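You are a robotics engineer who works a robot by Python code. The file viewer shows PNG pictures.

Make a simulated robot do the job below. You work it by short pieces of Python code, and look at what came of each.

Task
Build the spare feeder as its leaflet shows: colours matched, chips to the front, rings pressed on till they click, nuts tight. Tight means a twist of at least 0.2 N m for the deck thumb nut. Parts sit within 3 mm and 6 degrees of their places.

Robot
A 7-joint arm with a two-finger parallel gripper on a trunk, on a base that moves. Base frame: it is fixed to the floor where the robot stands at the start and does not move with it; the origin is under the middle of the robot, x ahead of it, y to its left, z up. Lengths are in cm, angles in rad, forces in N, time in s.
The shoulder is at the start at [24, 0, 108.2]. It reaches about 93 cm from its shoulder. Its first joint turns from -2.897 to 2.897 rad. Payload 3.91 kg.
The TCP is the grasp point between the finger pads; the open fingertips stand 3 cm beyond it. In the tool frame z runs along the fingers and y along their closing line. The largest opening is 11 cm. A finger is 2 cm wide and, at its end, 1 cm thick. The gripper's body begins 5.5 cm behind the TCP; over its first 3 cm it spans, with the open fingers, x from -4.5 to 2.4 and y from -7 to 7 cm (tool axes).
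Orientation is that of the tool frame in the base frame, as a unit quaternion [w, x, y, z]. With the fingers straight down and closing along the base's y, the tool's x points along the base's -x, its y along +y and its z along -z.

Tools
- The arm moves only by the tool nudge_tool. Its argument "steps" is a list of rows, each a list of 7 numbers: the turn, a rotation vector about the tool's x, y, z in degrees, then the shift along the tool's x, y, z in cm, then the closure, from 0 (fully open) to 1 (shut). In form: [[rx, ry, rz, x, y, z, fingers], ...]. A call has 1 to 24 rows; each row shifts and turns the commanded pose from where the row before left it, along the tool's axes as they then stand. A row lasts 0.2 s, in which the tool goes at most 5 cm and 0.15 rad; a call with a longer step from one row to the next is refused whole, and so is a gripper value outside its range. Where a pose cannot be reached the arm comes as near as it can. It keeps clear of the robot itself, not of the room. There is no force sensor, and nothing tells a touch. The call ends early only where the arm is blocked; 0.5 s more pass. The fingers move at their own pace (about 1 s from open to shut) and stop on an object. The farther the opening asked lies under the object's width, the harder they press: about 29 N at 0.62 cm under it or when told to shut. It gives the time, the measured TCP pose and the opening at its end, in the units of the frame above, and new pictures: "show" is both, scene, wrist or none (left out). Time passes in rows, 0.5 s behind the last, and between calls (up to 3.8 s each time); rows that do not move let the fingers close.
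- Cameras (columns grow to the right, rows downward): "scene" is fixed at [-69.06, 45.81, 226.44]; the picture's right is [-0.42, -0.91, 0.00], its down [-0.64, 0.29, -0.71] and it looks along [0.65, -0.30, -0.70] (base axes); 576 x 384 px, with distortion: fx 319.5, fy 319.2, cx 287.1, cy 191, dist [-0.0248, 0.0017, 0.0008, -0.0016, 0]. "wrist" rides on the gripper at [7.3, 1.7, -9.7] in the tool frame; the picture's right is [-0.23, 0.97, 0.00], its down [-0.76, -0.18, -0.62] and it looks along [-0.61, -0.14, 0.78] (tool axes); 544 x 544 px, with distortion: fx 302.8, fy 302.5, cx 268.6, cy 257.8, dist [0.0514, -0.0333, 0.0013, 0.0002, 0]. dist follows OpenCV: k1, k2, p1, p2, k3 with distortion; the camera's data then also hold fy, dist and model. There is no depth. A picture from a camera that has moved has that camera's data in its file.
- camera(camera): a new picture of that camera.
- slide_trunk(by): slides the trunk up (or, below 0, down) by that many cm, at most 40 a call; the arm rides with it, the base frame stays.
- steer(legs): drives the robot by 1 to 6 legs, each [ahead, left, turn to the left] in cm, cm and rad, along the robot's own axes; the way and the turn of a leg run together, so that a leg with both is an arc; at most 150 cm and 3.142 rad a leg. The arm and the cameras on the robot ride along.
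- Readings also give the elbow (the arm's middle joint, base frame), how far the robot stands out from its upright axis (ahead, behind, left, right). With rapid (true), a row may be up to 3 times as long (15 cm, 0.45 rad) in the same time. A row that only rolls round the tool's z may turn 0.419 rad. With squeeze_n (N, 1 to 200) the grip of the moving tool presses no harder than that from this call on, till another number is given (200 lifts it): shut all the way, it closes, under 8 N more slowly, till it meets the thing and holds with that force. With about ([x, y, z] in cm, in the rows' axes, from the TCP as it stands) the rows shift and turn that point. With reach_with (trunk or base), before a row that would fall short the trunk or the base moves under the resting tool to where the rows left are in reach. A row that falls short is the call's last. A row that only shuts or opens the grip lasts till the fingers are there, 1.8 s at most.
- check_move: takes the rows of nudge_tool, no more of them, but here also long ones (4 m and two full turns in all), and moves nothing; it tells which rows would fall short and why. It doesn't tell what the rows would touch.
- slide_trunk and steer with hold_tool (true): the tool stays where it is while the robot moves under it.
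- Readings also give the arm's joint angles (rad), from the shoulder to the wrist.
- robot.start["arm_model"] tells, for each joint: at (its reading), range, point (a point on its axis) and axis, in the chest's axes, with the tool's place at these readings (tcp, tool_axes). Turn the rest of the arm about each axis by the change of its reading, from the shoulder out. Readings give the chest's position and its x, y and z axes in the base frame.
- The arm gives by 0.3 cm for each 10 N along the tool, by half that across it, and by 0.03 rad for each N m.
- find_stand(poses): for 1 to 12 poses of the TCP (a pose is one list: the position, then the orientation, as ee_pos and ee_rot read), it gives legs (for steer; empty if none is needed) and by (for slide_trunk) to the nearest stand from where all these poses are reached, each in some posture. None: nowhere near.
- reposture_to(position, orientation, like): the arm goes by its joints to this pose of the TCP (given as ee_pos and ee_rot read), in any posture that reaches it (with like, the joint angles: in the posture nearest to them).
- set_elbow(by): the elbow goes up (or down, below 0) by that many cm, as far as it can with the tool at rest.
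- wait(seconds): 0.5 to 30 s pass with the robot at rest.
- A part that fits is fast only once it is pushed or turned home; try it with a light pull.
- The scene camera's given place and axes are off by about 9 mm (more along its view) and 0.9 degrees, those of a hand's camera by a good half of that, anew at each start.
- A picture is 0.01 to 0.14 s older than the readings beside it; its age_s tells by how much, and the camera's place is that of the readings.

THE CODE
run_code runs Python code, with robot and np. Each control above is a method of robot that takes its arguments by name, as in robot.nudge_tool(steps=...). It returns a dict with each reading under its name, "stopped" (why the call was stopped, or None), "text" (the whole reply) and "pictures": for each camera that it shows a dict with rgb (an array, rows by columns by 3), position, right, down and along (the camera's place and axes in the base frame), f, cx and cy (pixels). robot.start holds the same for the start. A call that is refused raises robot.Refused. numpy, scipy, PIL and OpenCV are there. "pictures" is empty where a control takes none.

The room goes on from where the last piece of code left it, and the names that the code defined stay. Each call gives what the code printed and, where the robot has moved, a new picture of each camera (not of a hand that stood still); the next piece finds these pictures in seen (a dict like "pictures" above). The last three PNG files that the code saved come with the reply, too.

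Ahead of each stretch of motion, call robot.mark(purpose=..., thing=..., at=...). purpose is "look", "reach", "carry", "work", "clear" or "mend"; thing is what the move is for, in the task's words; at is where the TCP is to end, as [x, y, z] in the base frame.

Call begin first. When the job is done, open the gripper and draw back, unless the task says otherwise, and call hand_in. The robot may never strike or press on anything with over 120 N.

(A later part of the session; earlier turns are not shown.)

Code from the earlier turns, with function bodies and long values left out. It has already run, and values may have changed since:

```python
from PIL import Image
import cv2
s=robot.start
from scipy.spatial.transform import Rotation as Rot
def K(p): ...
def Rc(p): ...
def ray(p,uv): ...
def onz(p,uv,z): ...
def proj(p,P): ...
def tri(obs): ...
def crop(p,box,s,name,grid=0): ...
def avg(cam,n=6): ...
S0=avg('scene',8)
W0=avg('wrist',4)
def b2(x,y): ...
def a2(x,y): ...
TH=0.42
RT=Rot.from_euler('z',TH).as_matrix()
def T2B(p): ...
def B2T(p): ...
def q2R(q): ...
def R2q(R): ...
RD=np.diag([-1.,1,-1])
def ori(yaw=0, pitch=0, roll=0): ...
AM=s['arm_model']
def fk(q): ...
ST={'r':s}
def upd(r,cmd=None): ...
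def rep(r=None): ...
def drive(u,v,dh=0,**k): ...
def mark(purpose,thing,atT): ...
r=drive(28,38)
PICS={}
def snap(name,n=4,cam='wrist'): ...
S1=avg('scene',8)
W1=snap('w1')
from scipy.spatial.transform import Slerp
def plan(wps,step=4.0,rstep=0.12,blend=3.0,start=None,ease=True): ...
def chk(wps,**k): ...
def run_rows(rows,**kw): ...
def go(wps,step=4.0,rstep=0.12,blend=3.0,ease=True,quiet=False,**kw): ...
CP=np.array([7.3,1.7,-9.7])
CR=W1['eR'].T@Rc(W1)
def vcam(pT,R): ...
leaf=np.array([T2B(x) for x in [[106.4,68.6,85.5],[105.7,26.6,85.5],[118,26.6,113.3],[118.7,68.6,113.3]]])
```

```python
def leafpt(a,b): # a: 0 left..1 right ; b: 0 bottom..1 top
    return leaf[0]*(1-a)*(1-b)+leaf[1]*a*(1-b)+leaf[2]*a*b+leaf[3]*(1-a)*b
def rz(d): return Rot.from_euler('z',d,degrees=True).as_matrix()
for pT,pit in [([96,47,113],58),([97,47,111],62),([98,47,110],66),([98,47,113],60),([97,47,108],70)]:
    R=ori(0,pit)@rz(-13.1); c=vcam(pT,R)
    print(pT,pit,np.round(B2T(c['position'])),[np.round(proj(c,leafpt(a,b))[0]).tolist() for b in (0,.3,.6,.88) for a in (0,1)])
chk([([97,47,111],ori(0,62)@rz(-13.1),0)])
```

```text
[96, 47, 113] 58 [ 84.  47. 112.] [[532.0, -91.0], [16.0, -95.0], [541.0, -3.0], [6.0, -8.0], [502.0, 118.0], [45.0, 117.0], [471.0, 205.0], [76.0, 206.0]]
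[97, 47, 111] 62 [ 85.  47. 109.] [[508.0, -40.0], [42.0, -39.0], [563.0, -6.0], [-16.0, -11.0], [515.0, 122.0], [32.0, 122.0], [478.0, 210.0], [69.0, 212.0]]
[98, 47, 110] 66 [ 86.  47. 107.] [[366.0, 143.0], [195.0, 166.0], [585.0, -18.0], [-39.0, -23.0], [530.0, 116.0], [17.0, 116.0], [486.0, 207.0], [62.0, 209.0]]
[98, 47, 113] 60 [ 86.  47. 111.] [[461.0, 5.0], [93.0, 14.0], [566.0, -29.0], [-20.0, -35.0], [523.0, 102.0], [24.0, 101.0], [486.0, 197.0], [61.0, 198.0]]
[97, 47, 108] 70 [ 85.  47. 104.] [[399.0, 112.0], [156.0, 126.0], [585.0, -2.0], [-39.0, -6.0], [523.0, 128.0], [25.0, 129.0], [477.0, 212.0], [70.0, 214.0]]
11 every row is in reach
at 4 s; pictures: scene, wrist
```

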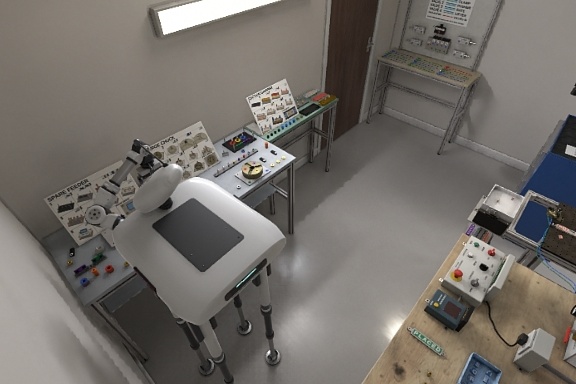

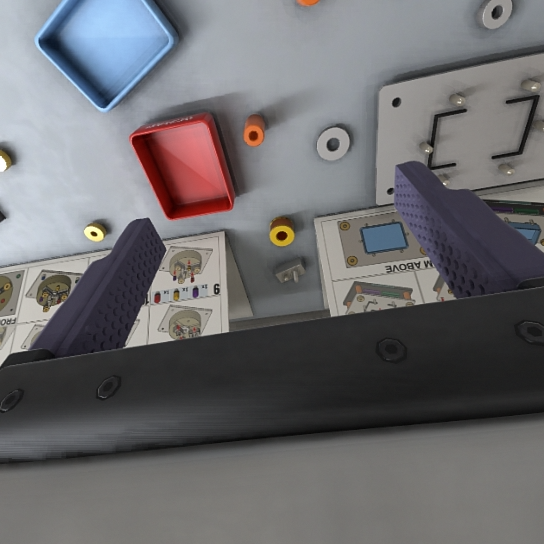

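```python
mark('look','spare feeder leaflet',[96,47,112])
r=go([([96,47,112],ori(0,58)@rz(-13.1),0)])
L1=snap('L1',8)
def rect(p,name,a0=0,a1=1,b0=0,b1=1,W=1600,gain=1.3):
    H=int(W*(b1-b0)*30.5/((a1-a0)*42))
    A,B=np.meshgrid(np.linspace(a0,a1,W),np.linspace(b1,b0,H))
    P=leafpt(A.reshape(-1,1),B.reshape(-1,1))
    uv=proj(p,P).reshape(H,W,2).astype(np.float32)
    im=cv2.remap(p['rgb'].astype(np.float32),uv[...,0],uv[...,1],cv2.INTER_LANCZOS4)
    Image.fromarray(np.clip(im*gain,0,255).astype(np.uint8)).save(name)
rect(L1,'a.png',-.03,.53,.25,1.0,1300); rect(L1,'b.png',.47,1.03,.25,1.0,1300)
```

```text
t 6.6 tcpT [ 95.91  47.03 111.87] ypr [ 23.5   56.   -19.74] open 10.99 stop None
   q [-1.436, 1.487, 1.019, 2.431, 2.035, 1.4, 1.977] elbowT [ 59.6  73.6 107.2] baseT [27.9 38.2] -0.003 chest z 108.14
   err T [-0.09  0.03 -0.13] rot [ 0.23 -0.24 -0.04]
at 7 s; pictures: scene, wrist, a.png, b.png
```

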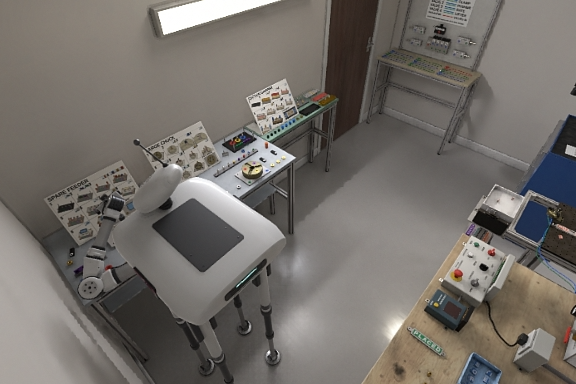

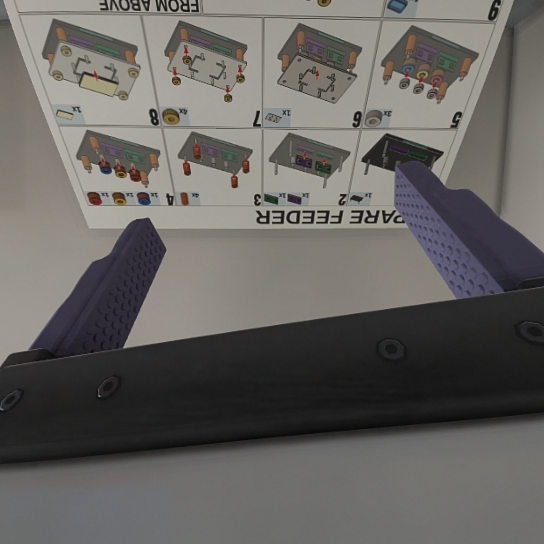

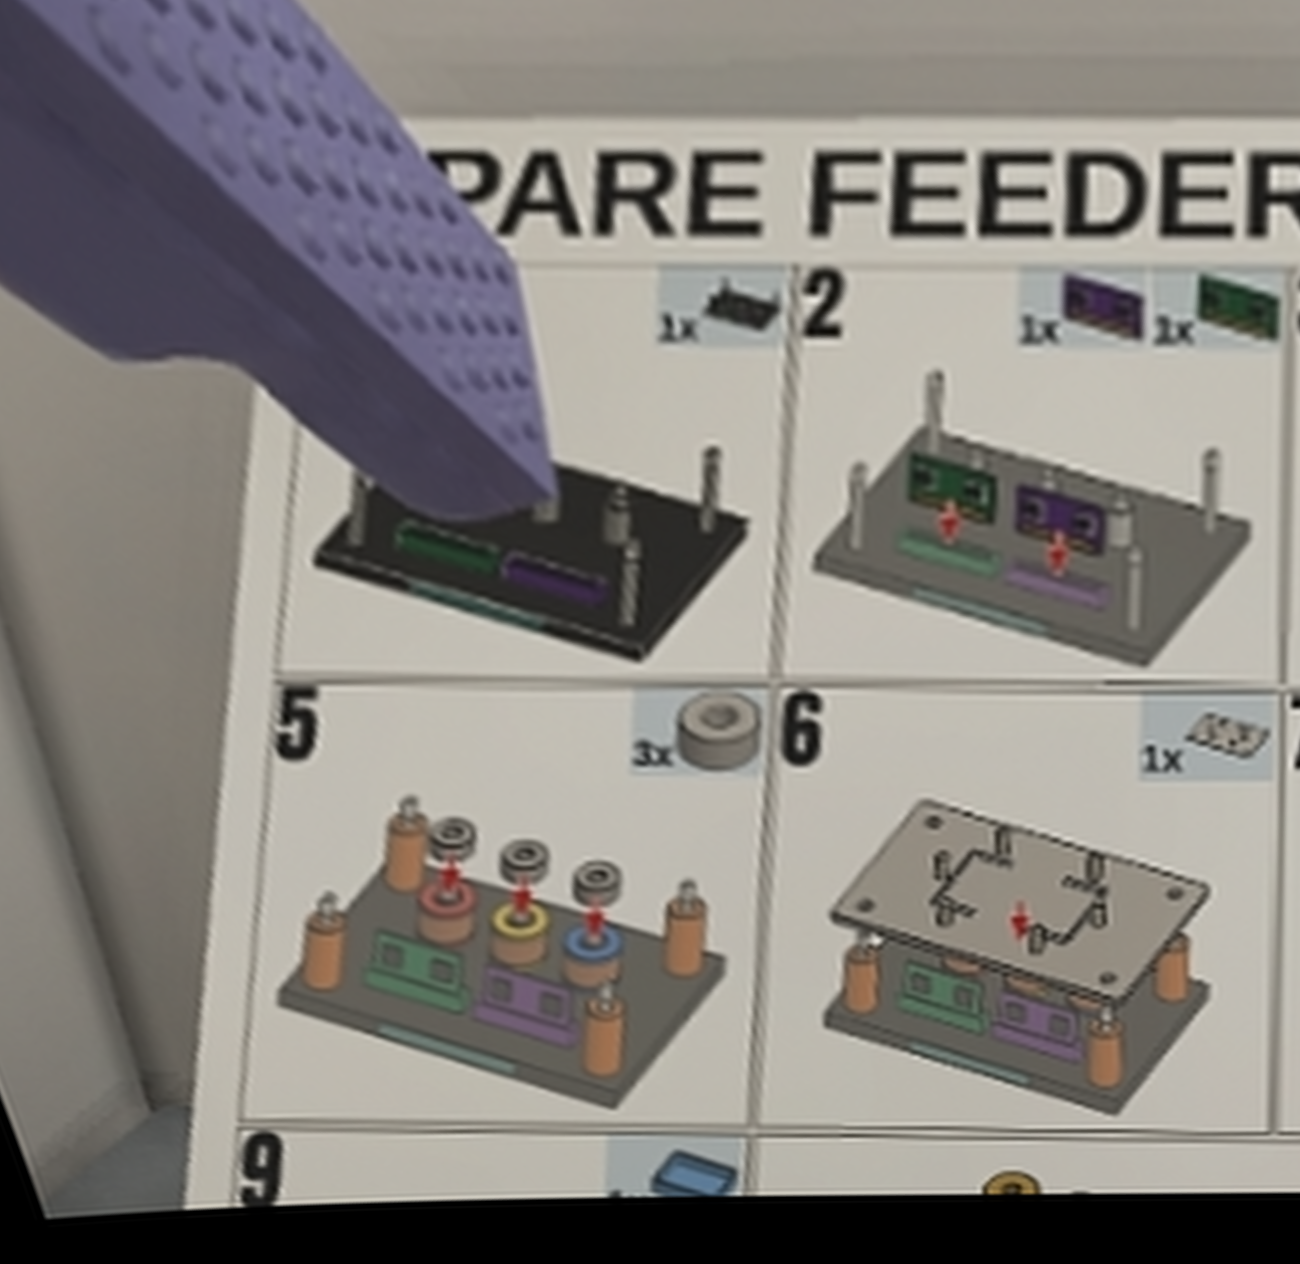

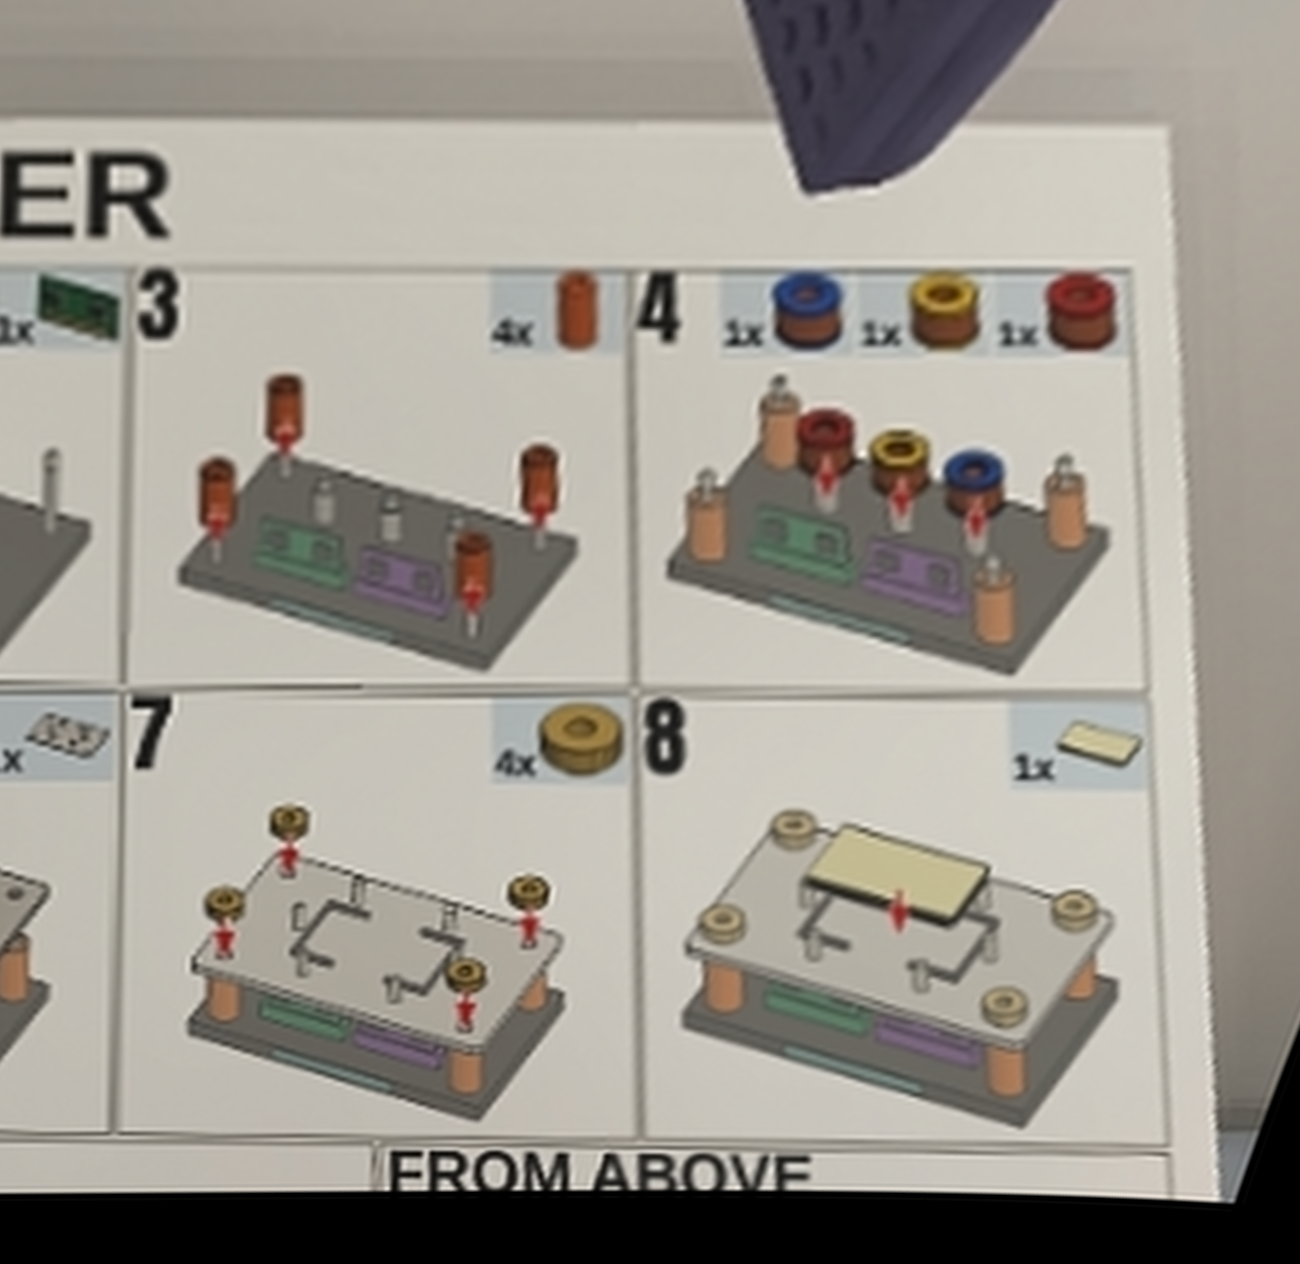

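```python
mark('reach','green card',[86,60,106])
w=[([86,60,106],ori(0,12),0)]
c=vcam(*w[0][:2]); print(np.round(proj(c,[T2B(x) for x in [[90,74.5,87],[90,65.5,87],[81.5,76,87],[106,68,86],[110,60,95],[110,47,95],[76,57,86]]])))
chk(w)
r=go(w)
V2=snap('V2',8)
crop(V2,(0,0,544,340),2.7,'a.png')
rect(V2,'b.png',-.03,.8,-.03,.4,1500)
```

```text
[[441.  77.]
 [331. 105.]
 [488. -67.]
 [357. 222.]
 [308. 308.]
 [209. 323.]
 [166. -98.]]
8 every row is in reach
t 8.7 tcpT [ 85.93  60.12 105.9 ] ypr [ 0.1  11.9  -0.32] open 10.99 stop None
   q [-1.672, 1.632, 1.091, 2.129, 1.349, 1.752, 2.635] elbowT [ 51.1  74.2 112.3] baseT [27.9 38.2] -0.003 chest z 108.16
   err T [-0.07  0.12 -0.1 ] rot [-0.31  0.1   0.04]
at 9 s; pictures: scene, wrist, a.png, b.png
```

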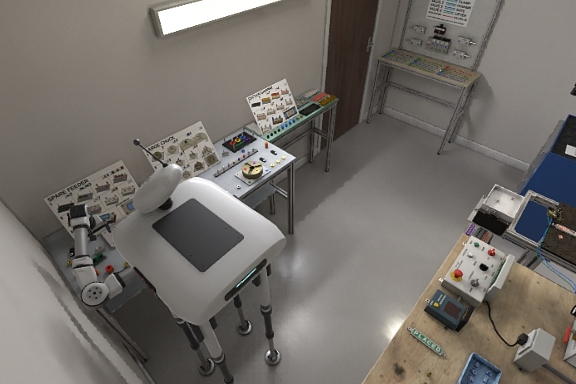

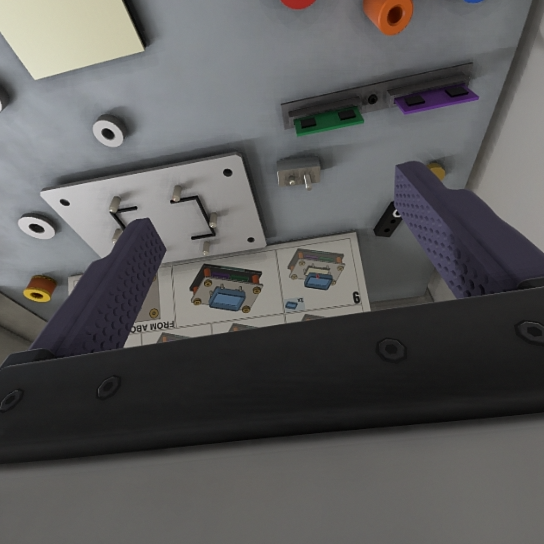

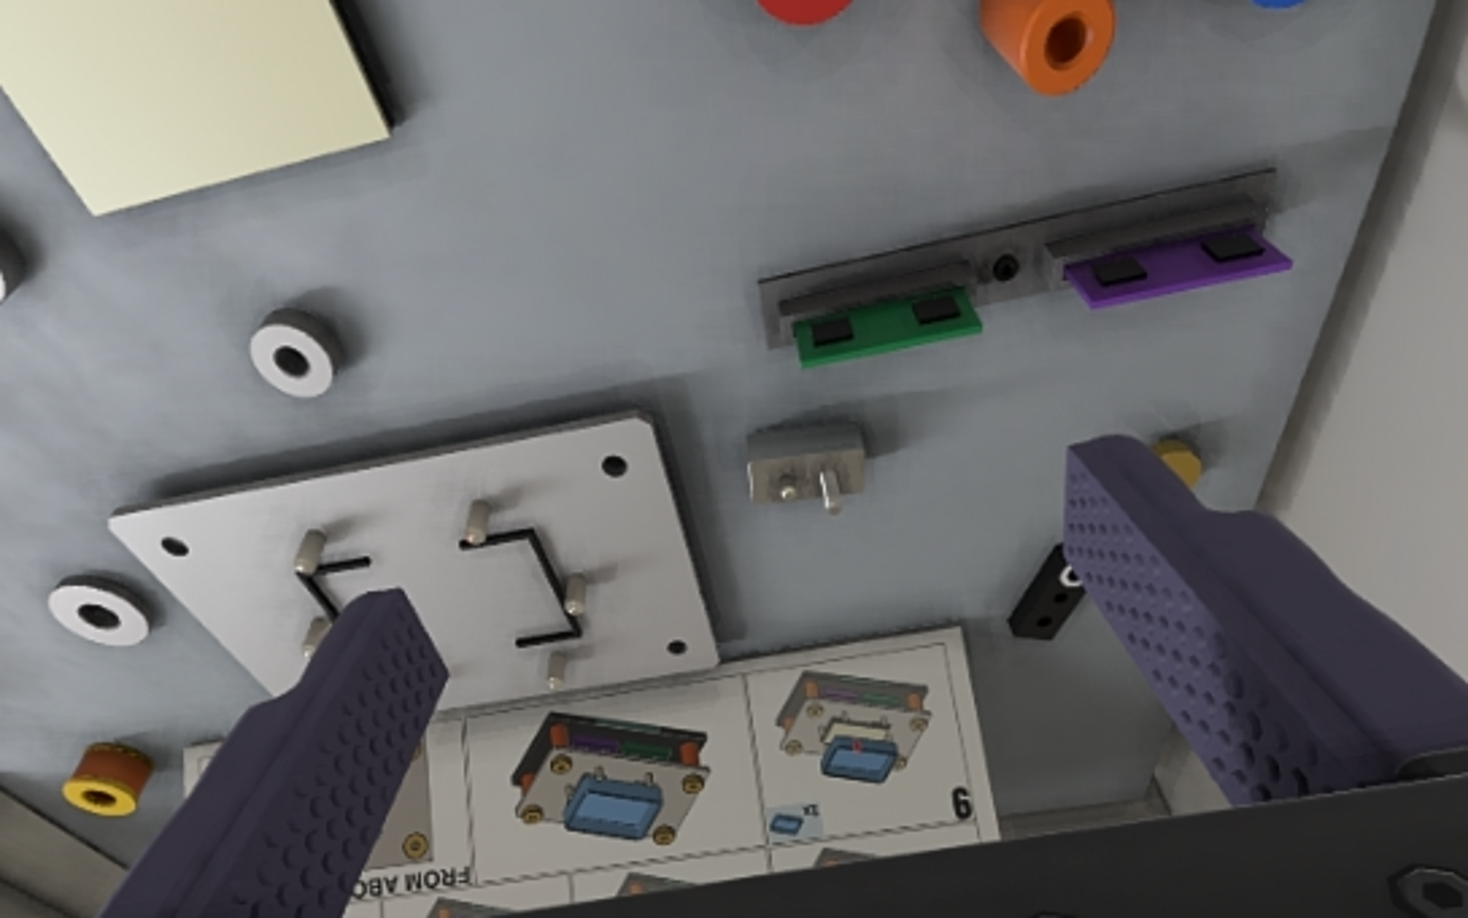

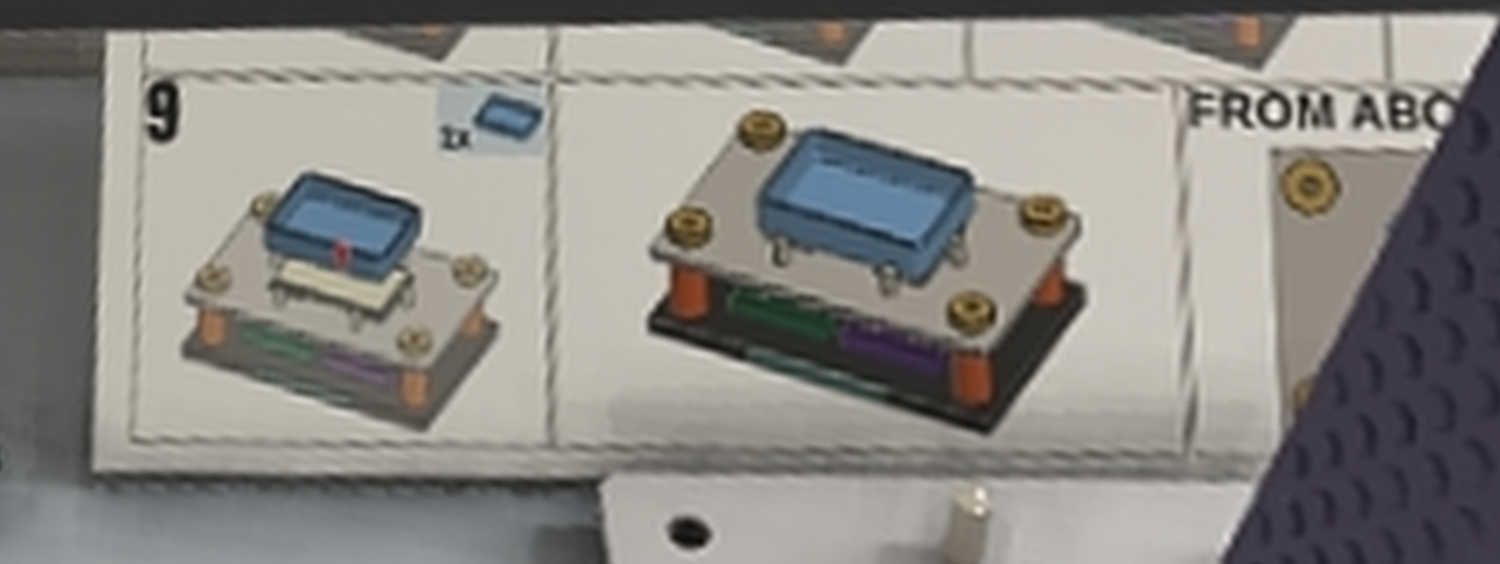

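```python
crop(V2,(270,50,490,200),6.5,'a.png',10)
crop(V2,(0,100,280,310),5,'b.png',10)
crop(W1,(260,0,544,290),4.5,'c.png',10)
```

```text
at 9 s; pictures: a.png, b.png, c.png
```

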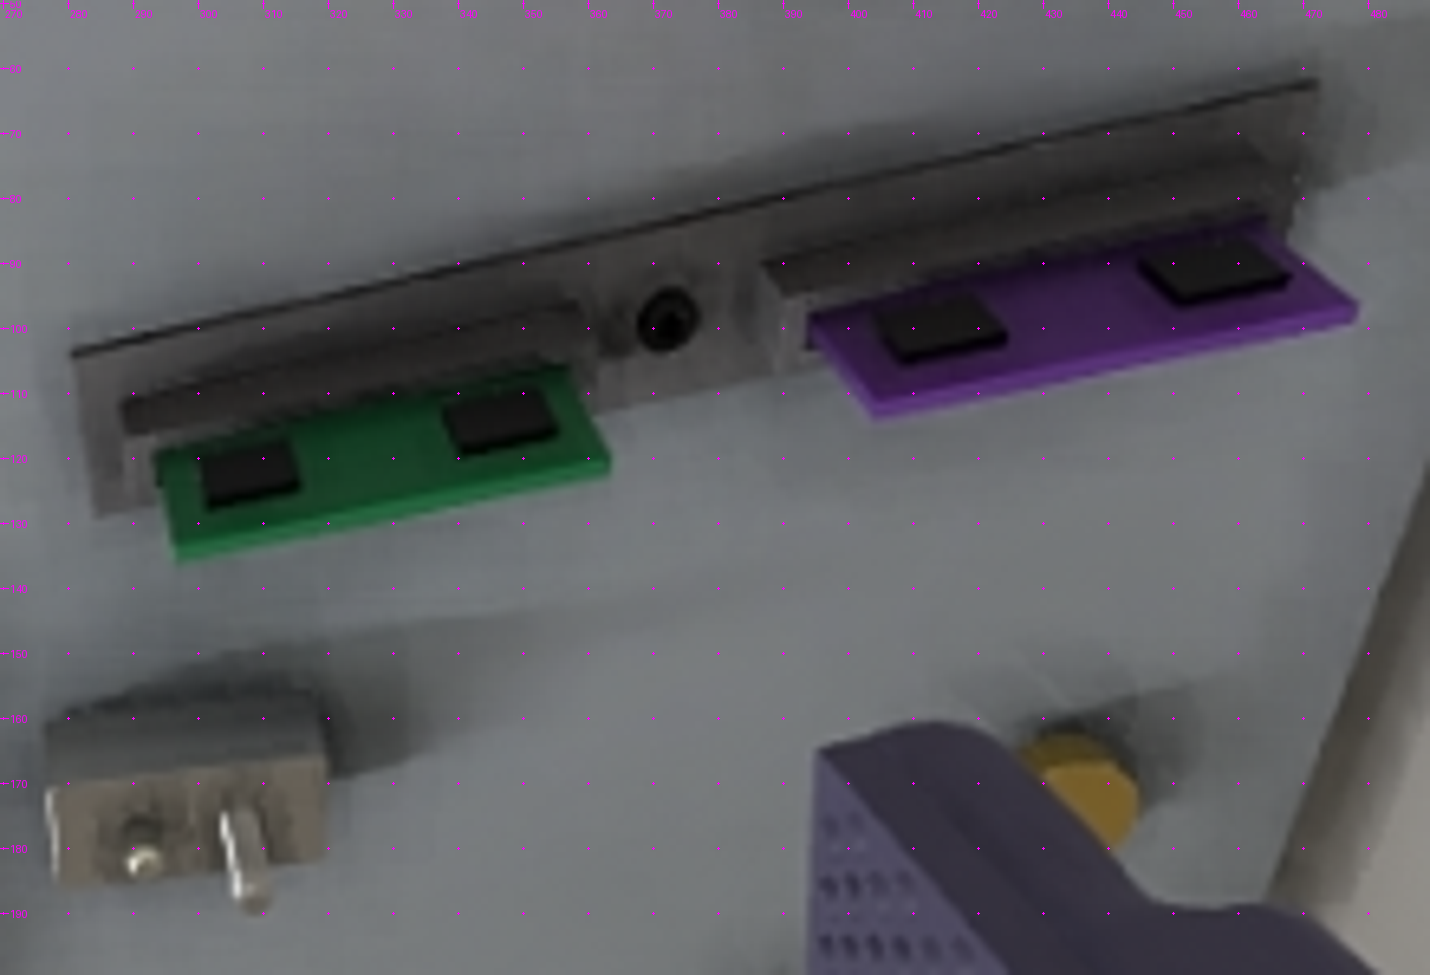

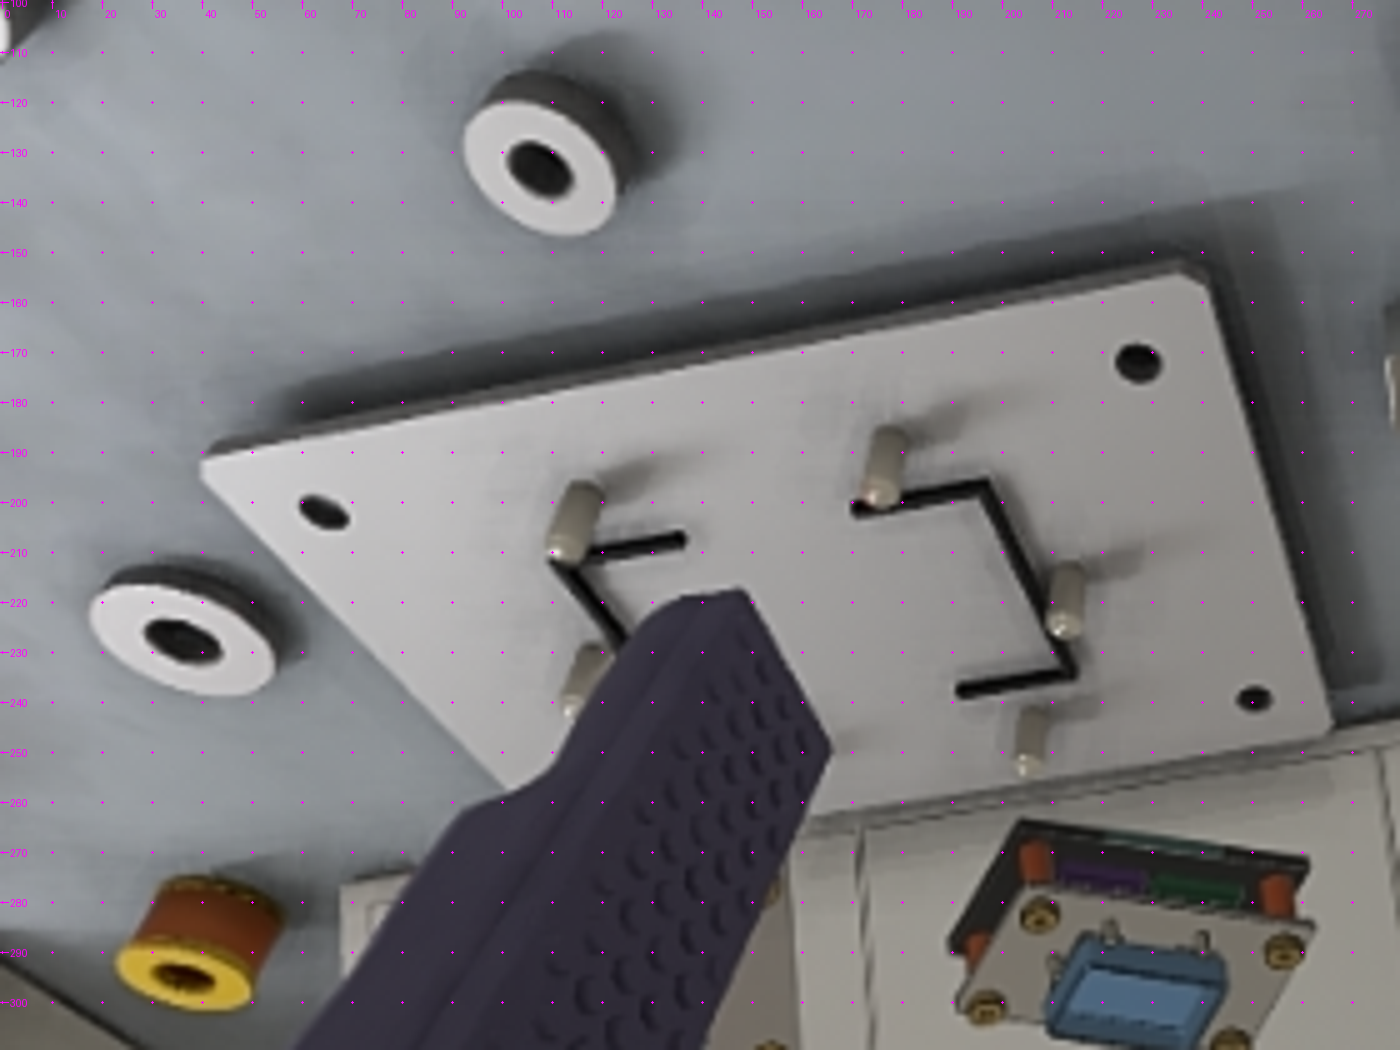

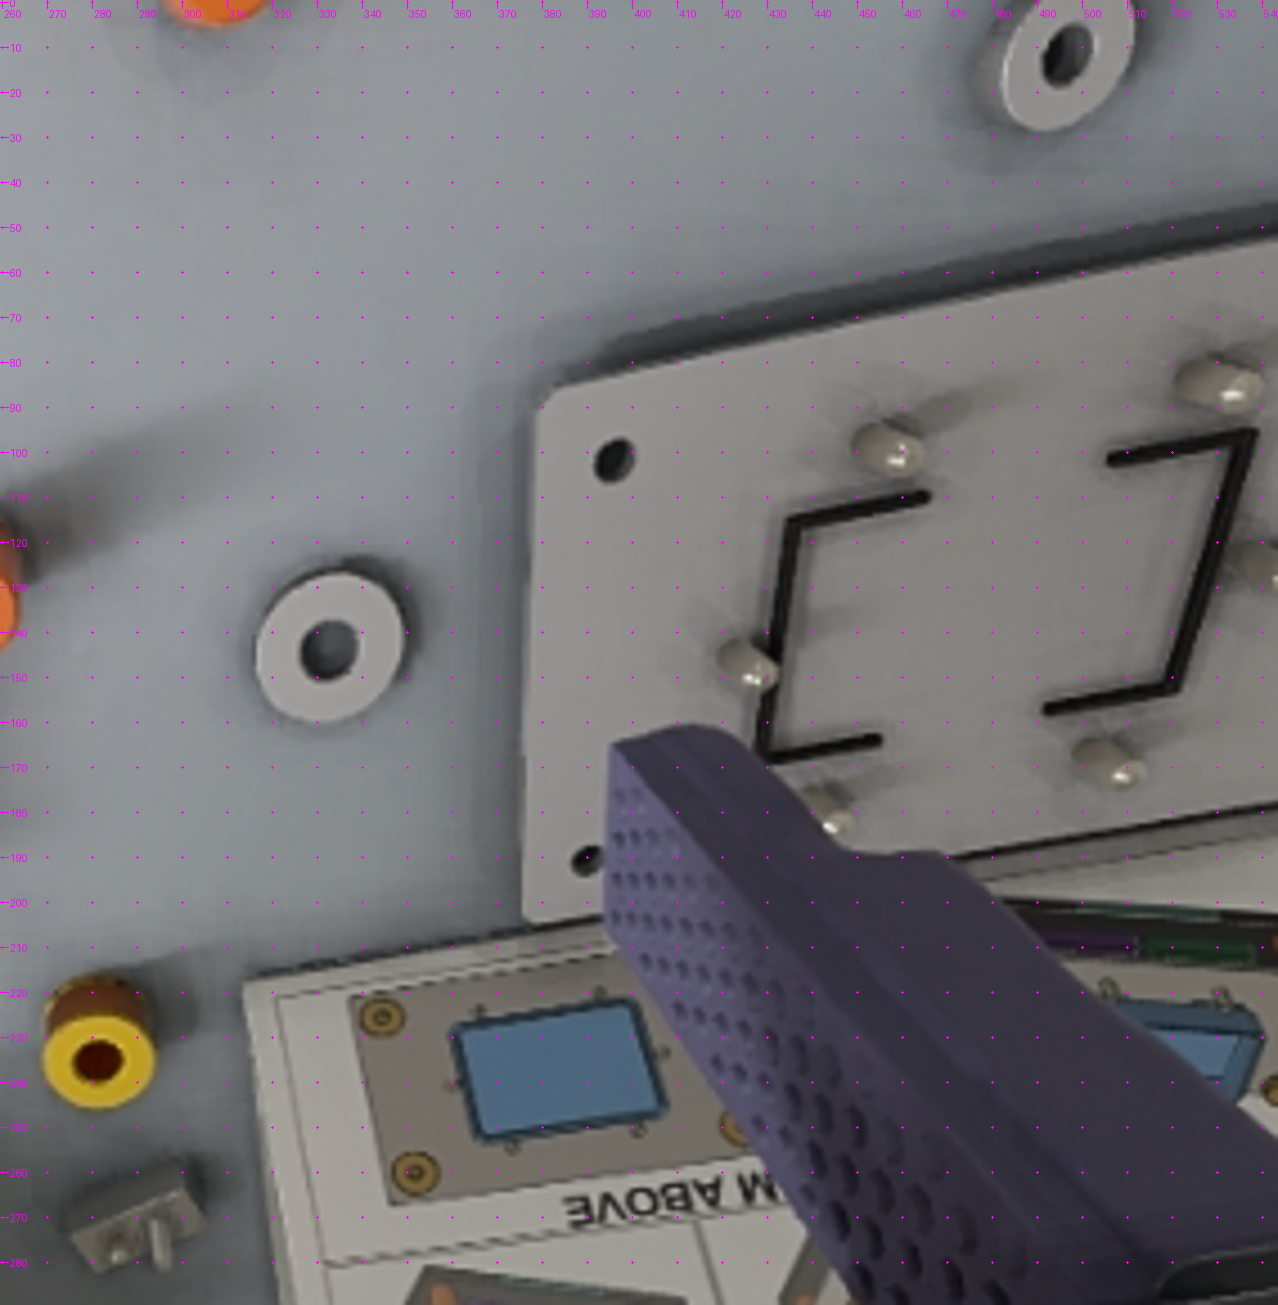

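```python
PICS['w0']=W0; W0['ee']=np.array(s['ee_pos']);W0['eR']=q2R(s['ee_rot'])
OBS={}
def ob(pic,box,sc,**pts):
    for k,(x,y) in pts.items(): OBS.setdefault(k,{})[pic]=(box[0]+x/sc-.5,box[1]+y/sc-.5)
ob('V2',(0,100),5,ring1=(540,168),wash=(183,641),yel=(184,977),dFR=(324,512),dFL=(1138,363),dBL=(1254,698),m1=(684,539),m2=(854,510),m3=(958,692),m4=(1072,672),m5=(984,486))
ob('w1',(260,0),4.5,ring1=(1067,55),wash=(330,650),yel=(98,1061),dFR=(614,460),dBR=(588,860),m1=(927,496),m2=(1109,460),m3=(1045,710),m4=(1173,686),m5=(1249,435))
for k,o in OBS.items():
    if len(o)>1:
        X,e=tri([(PICS[n],uv) for n,uv in o.items()]); print(k,np.round(B2T(X),2),e)
for n in ['w0','w1','L1','V2']:
    p=PICS[n]; print(n,np.round(p['eR'].T@(p['position']-p['ee']),3),np.round((p['eR'].T@Rc(p)).ravel(),4))
for z in (87.5,88,88.5,89):
    print(z,[np.round(B2T(onz(V2,uv,z)),2) for uv in [(296.5,134.8),(363.3,120.8),(404,112.8),(478,97.5)]])
```

```text
ring1 [87.84 45.25 86.31] [array([0.7, 0.9]), array([-0.2, -1.1])]
wash [96.63 29.38 85.95] [array([0.5, 0.5]), array([-0.2, -0.6])]
yel [106.82  20.98  87.8 ] [array([0.2, 0.3]), array([-0.2, -0.3])]
dFR [93.5  36.2  86.77] [array([0.4, 0.5]), array([-0.2, -0.6])]
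m1 [95.98 43.34 86.98] [array([0.3, 0.5]), array([-0.2, -0.6])]
m2 [96.13 47.36 86.98] [array([0.2, 0.4]), array([-0.2, -0.4])]
m3 [102.18  47.14  86.99] [array([0.2, 0.4]), array([-0.2, -0.4])]
m4 [102.23  50.17  87.02] [array([0.2, 0.4]), array([-0.3, -0.5])]
m5 [96.24 50.41 86.99] [array([0.3, 0.6]), array([-0.3, -0.7])]
w0 [ 7.4   1.74 -9.82] [-0.2284 -0.7608 -0.6075  0.9736 -0.1792 -0.1417 -0.0011 -0.6238  0.7816]
w1 [ 7.424  1.747 -9.72 ] [-0.2297 -0.7616 -0.606   0.9733 -0.179  -0.1439  0.0011 -0.6228  0.7824]
L1 [ 7.226  1.814 -9.753] [-0.2263 -0.7624 -0.6062  0.9741 -0.1784 -0.1391 -0.0021 -0.622   0.783 ]
V2 [ 7.352  1.833 -9.807] [-0.2281 -0.7611 -0.6072  0.9736 -0.1766 -0.1444  0.0027 -0.6241  0.7813]
87.5 [array([91.46, 62.3 , 87.5 ]), array([91.66, 68.28, 87.5 ]), array([91.83, 71.75, 87.5 ]), array([92.03, 77.76, 87.5 ])]
88 [array([91.18, 62.29, 88.  ]), array([91.38, 68.16, 88.  ]), array([91.54, 71.56, 88.  ]), array([91.74, 77.46, 88.  ])]
88.5 [array([90.9 , 62.29, 88.5 ]), array([91.09, 68.04, 88.5 ]), array([91.25, 71.38, 88.5 ]), array([91.45, 77.16, 88.5 ])]
89 [array([90.63, 62.28, 89.  ]), array([90.81, 67.92, 89.  ]), array([90.97, 71.19, 89.  ]), array([91.16, 76.86, 89.  ])]
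at 9 s; pictures: none, as the robot has not moved
```

```python
def g(op): return float(np.clip(1-op/11,0,1))
mark('reach','green card',[91.1,65.1,90.5])
w=[([91.1,65.1,98],ori(87.9,0),g(4))]
chk(w)
r=go(w,rstep=0.14)
V3=snap('V3',6)
crop(V3,(0,0,544,340),2.7,'a.png',20)
```

```text
14 every row is in reach
t 11.8 tcpT [90.99 65.28 97.9 ] ypr [88.11  0.22  0.29] open 4.02 stop None
   q [-1.553, 1.782, 1.456, 1.861, 1.339, 1.623, 1.279] elbowT [ 56.1  73.3 115.5] baseT [27.9 38.2] -0.003 chest z 108.04
   err T [-0.11  0.18 -0.1 ] rot [0.23 0.28 0.21]
at 12 s; pictures: scene, wrist, a.png
```

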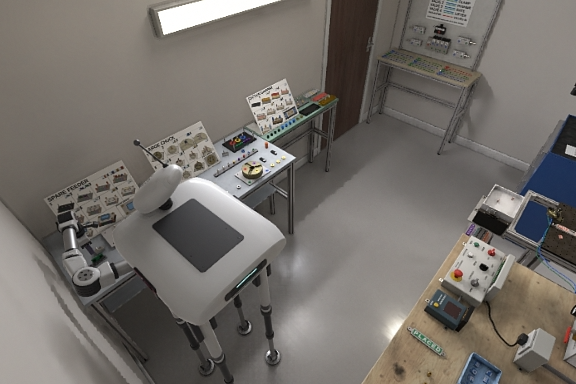

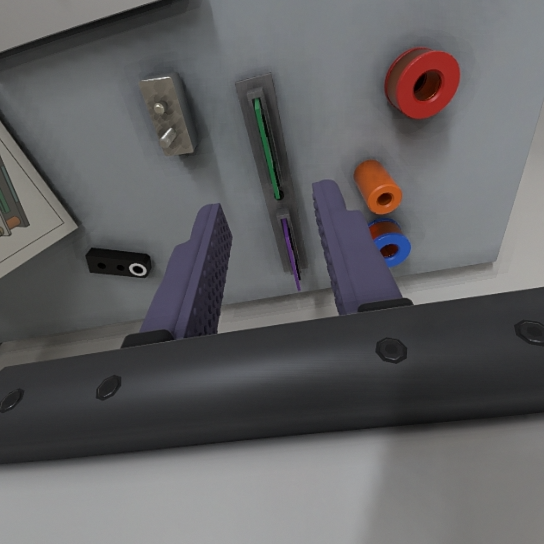

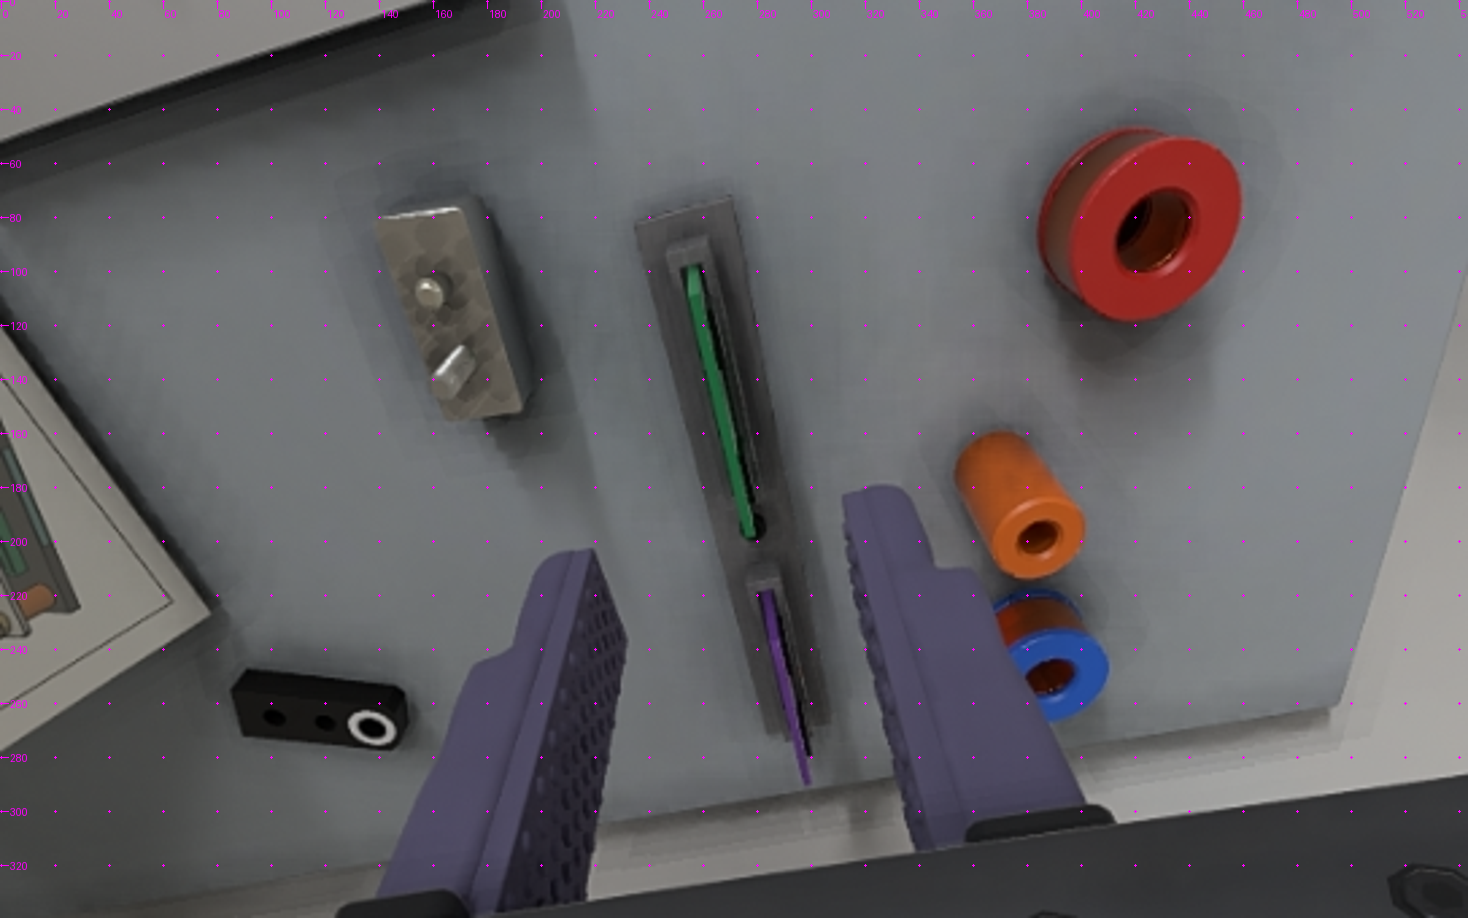

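```python
crop(V3,(130,60,330,210),7,'a.png',10)
crop(V3,(60,170,420,300),4.2,'b.png',10)
crop(V2,(330,0,450,250),5,'c.png',10)
```

```text
at 12 s; pictures: a.png, b.png, c.png
```

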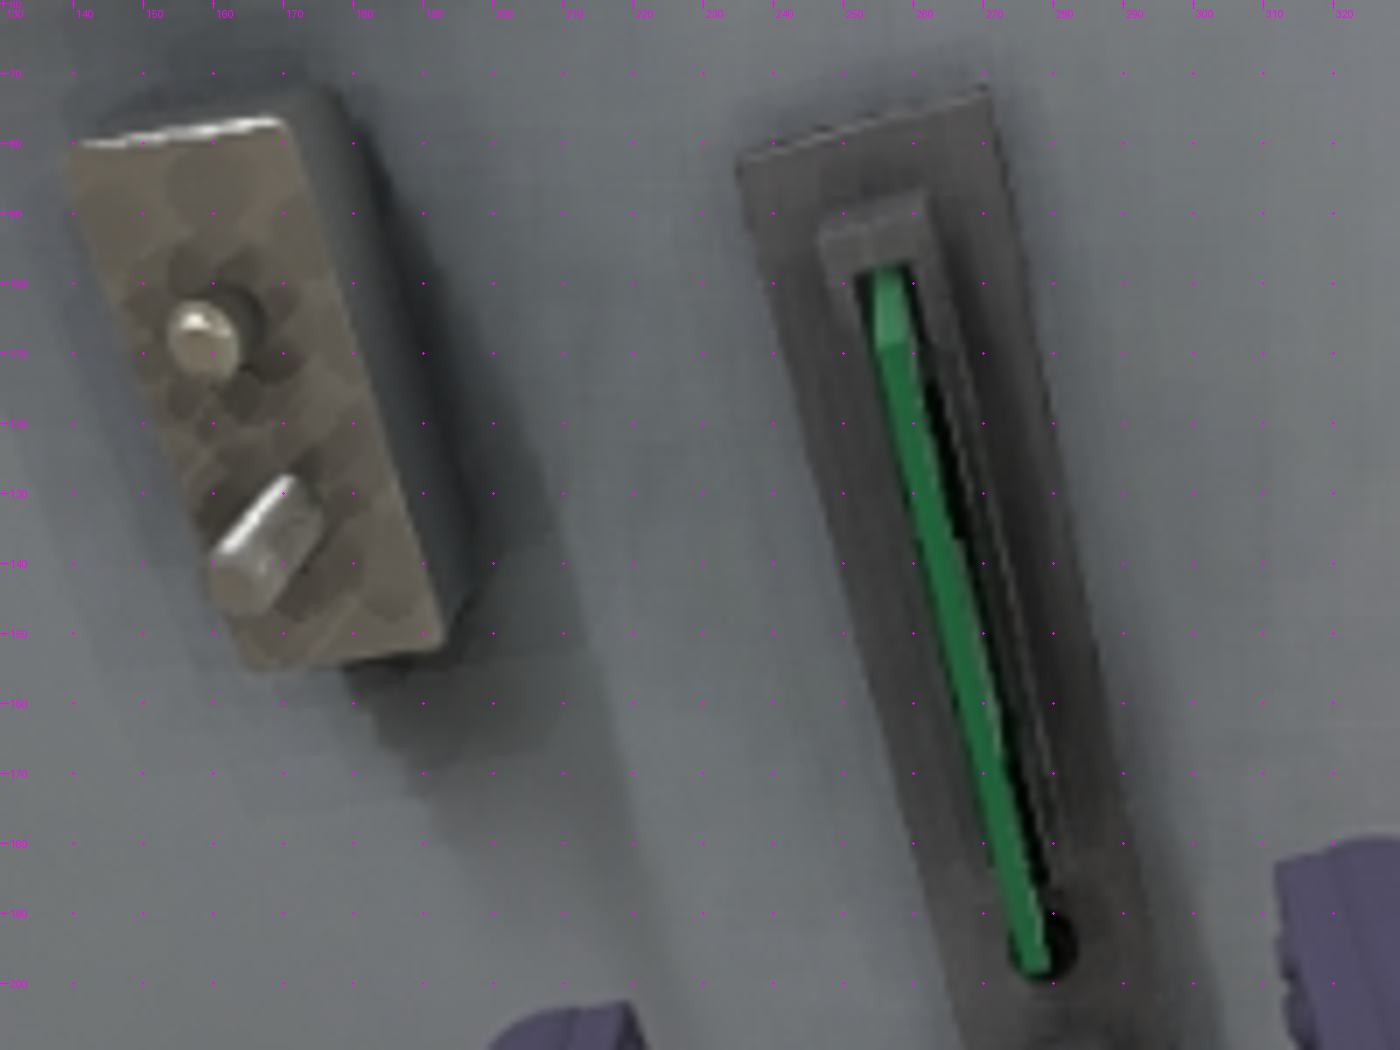

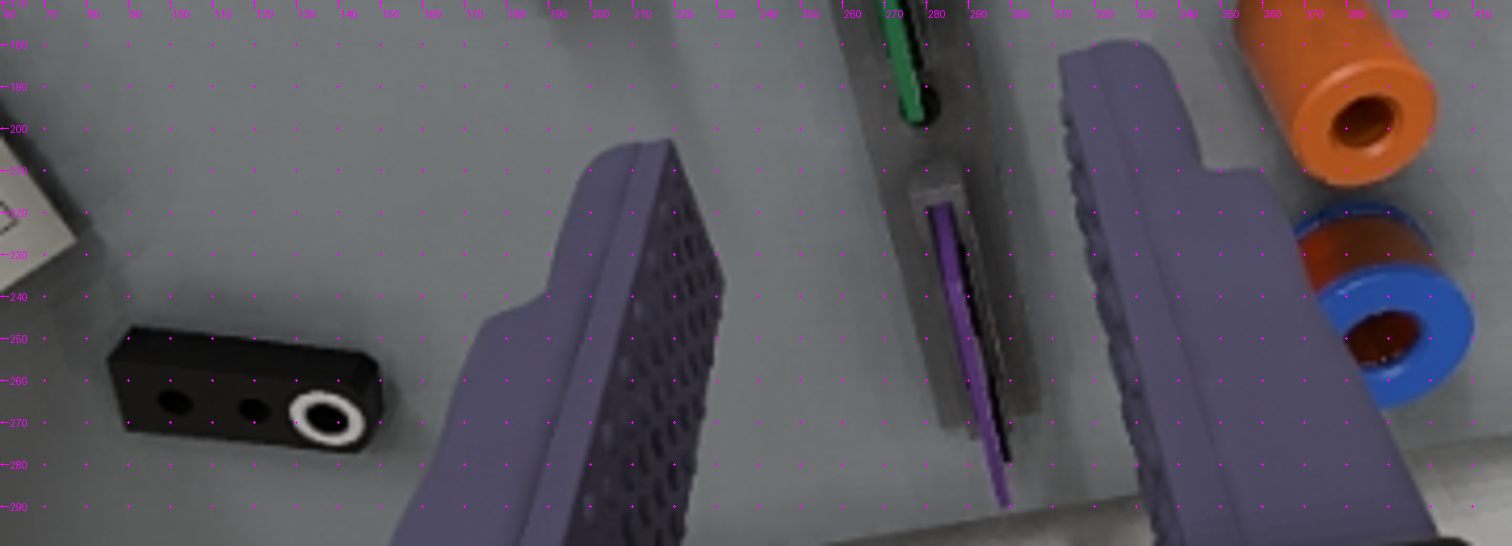

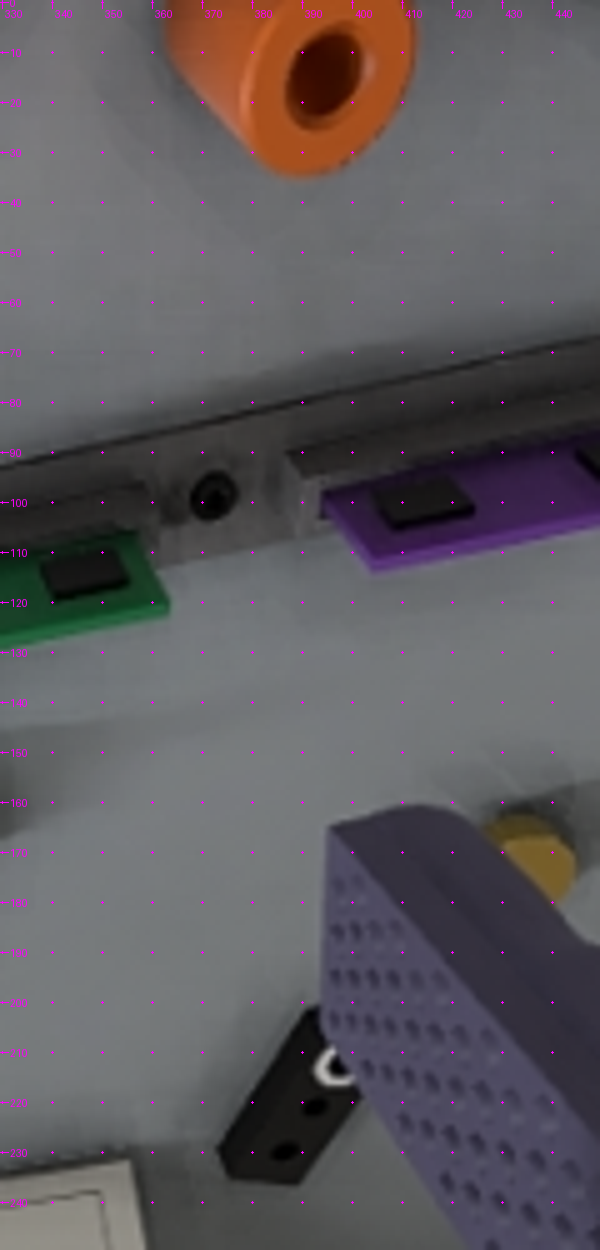

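```python
from scipy.optimize import least_squares
ob('V3',(130,60),7,gR=(892,345),gL=(1038,973),jp1=(207,346),jp2=(240,588),rkFR=(988,97),rkBR=(738,166),)
ob('V3',(60,170),4.2,pL=(1005,507),sp1=(1365,121),bk1=(174,401),bk2=(254,409),leafBL=(77,241))
ob('V2',(270,50),6.5,gR=(177,554),gL=(611,463),pR=(874,411),pL=(1357,311),jp1=(145,866),jp2=(253,902),rkFR=(72,357),rkBR=(94,516))
ob('V2',(330,0),5,sp1=(326,80),bk1=(285,1152),bk2=(315,1106),leafBL=(131,1162))
FING=[((1,-1),4.02,(219.0,202.8)),((-1,-1),4.02,(231.9,235.7)),((1,1),4.02,(311.6,182.8)),((1,-1),10.99,(148.5,217.5)),((-1,-1),10.99,(165.9,249.1)),((1,1),10.99,(395.1,165.1)),((-1,1),10.99,(393.5,204.5))]
CP0=np.mean([p['eR'].T@(p['position']-p['ee']) for p in PICS.values()],0)
CR0=Rot.from_matrix([p['eR'].T@Rc(p) for p in PICS.values()]).mean().as_matrix()
print(CP0)
def fuse(p):
    Ra=p['eR']; Rb=Rc(p)@CR0.T; R=Rot.from_matrix([Ra,Rb]).mean().as_matrix()
    return (p['ee']+p['position']-R@CP0)/2,R
KK=K(W1);DD=np.array(W1['dist'])
def pj(c):
    x=c[...,0]/c[...,2];y=c[...,1]/c[...,2];r2=x*x+y*y;k=1+DD[0]*r2+DD[1]*r2*r2
    return np.stack([KK[0,0]*(x*k+2*DD[2]*x*y+DD[3]*(r2+2*x*x))+KK[0,2],KK[1,1]*(y*k+DD[2]*(r2+2*y*y)+2*DD[3]*x*y)+KK[1,2]],-1)
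HE={'p':CP0.copy(),'R':CR0.copy()}
POSE={}
def cam(name):
    p=PICS[name]; e,R=POSE.get(name) or fuse(p); q=dict(p); M=R@HE['R']; q['position']=e+R@HE['p']; q['right'],q['down'],q['along']=M.T; q['fe'],q['fR']=e,R; return q
def ba(sp=0.04,sr=0.0015,spx=0.35,verbose=True):
    ks=[k for k,o in OBS.items() if len(o)>1]; ns=sorted({n for k in ks for n in OBS[k]})
    X0=np.array([tri([(cam(n),uv) for n,uv in OBS[k].items()])[0] for k in ks]); F={n:fuse(PICS[n]) for n in ns}
    def un(x):
        cp=CP0+x[:3];cr=CR0@Rot.from_rotvec(x[3:6]).as_matrix(); d=x[9:9+6*len(ns)].reshape(-1,6)
        ps={n:(F[n][0]+d[i,:3],Rot.from_rotvec(d[i,3:]).as_matrix()@F[n][1]) for i,n in enumerate(ns)}
        return cp,cr,d,ps,x[9+6*len(ns):].reshape(-1,3)
    def f(x):
        cp,cr,d,ps,X=un(x); res=[x[:3]/0.35,x[3:6]/0.007,x[6:9]/[0.15,0.08,0.1],(d/([sp]*3+[sr]*3)).ravel()]
        for (sx,sy),op,uv in FING:
            P=np.array([sx*(1+x[6]),sy*(op/2+x[7]),3+x[8]]); res.append((pj((P-cp)@cr)-uv)/0.7)
        for k,P in zip(ks,X):
            for n,uv in OBS[k].items():
                e,R=ps[n]; res.append((pj(((P-e)@R-cp)@cr)-uv)/spx)
        return np.concatenate(res)
    so=least_squares(f,np.r_[np.zeros(9+6*len(ns)),X0.ravel()],loss='soft_l1',f_scale=2)
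    cp,cr,d,ps,X=un(so.x); HE['p'],HE['R']=cp,cr; POSE.update(ps)
    sd=np.sqrt(np.diag(np.linalg.inv(so.jac.T@so.jac)))
    print('he',np.round(so.x[:3],3),np.round(np.degrees(so.x[3:6]),2),'sd',np.round(sd[:3],3),np.round(np.degrees(sd[3:6]),2),'fing',np.round(so.x[6:9],3),'rms',np.sqrt(np.mean(so.fun**2)))
    PT.update({k:B2T(P) for k,P in zip(ks,X)})
    if verbose:
        print('fing res',np.round(so.fun[9+6*len(ns):9+6*len(ns)+2*len(FING)]*.7,1))
        for i,n in enumerate(ns): print(n,np.round(d[i,:3],3),np.round(np.degrees(d[i,3:]),2))
        for k,P in zip(ks,X): print(k,np.round(B2T(P),2),max(np.abs(proj(cam(n),P)[0]-uv).max() for n,uv in OBS[k].items()).round(1))
PT={}
ba()
```

```text
[ 7.34218953  1.78495223 -9.79192112]
he [-0.427 -0.225  0.299] [ 0.17  0.17 -0.1 ] sd [0.063 0.04  0.116] [0.19 0.14 0.08] fing [-0.051  0.121 -0.028] rms 0.3685470609872876
fing res [ 0.2 -0.1 -0.3  0.5  0.2  0.2  0.1 -0.1  0.2 -0.2 -0.3 -0.1  0.  -0. ]
V2 [-0.005  0.006 -0.012] [0.01 0.01 0.04]
V3 [ 0.008 -0.004  0.014] [-0.   -0.   -0.05]
w1 [-0.002 -0.002 -0.002] [-0.02  0.    0.02]
ring1 [88.2  45.16 86.08] 0.1
wash [97.07 29.33 85.6 ] 0.0
yel [107.35  20.95  87.36] 0.0
dFR [93.91 36.15 86.47] 0.1
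m1 [96.34 43.3  86.71] 0.0
m2 [96.46 47.32 86.73] 0.1
m3 [102.51  47.12  86.72] 0.0
m4 [102.54  50.15  86.76] 0.1
m5 [96.55 50.36 86.76] 0.1
gR [90.81 62.16 89.11] 0.2
gL [90.99 67.75 89.11] 0.1
jp1 [96.42 60.95 87.96] 0.0
jp2 [96.57 62.52 89.23] 0.3
rkFR [89.74 61.24 85.27] 0.1
rkBR [92.06 61.16 85.28] 0.4
pL [91.35 76.62 89.01] 0.0
sp1 [84.23 69.48 89.38] 0.4
bk1 [108.49  71.76  85.88] 0.0
bk2 [106.93  72.37  85.93] 0.1
leafBL [108.37  67.91  85.34] 0.2
at 12 s; pictures: none, as the robot has not moved
```

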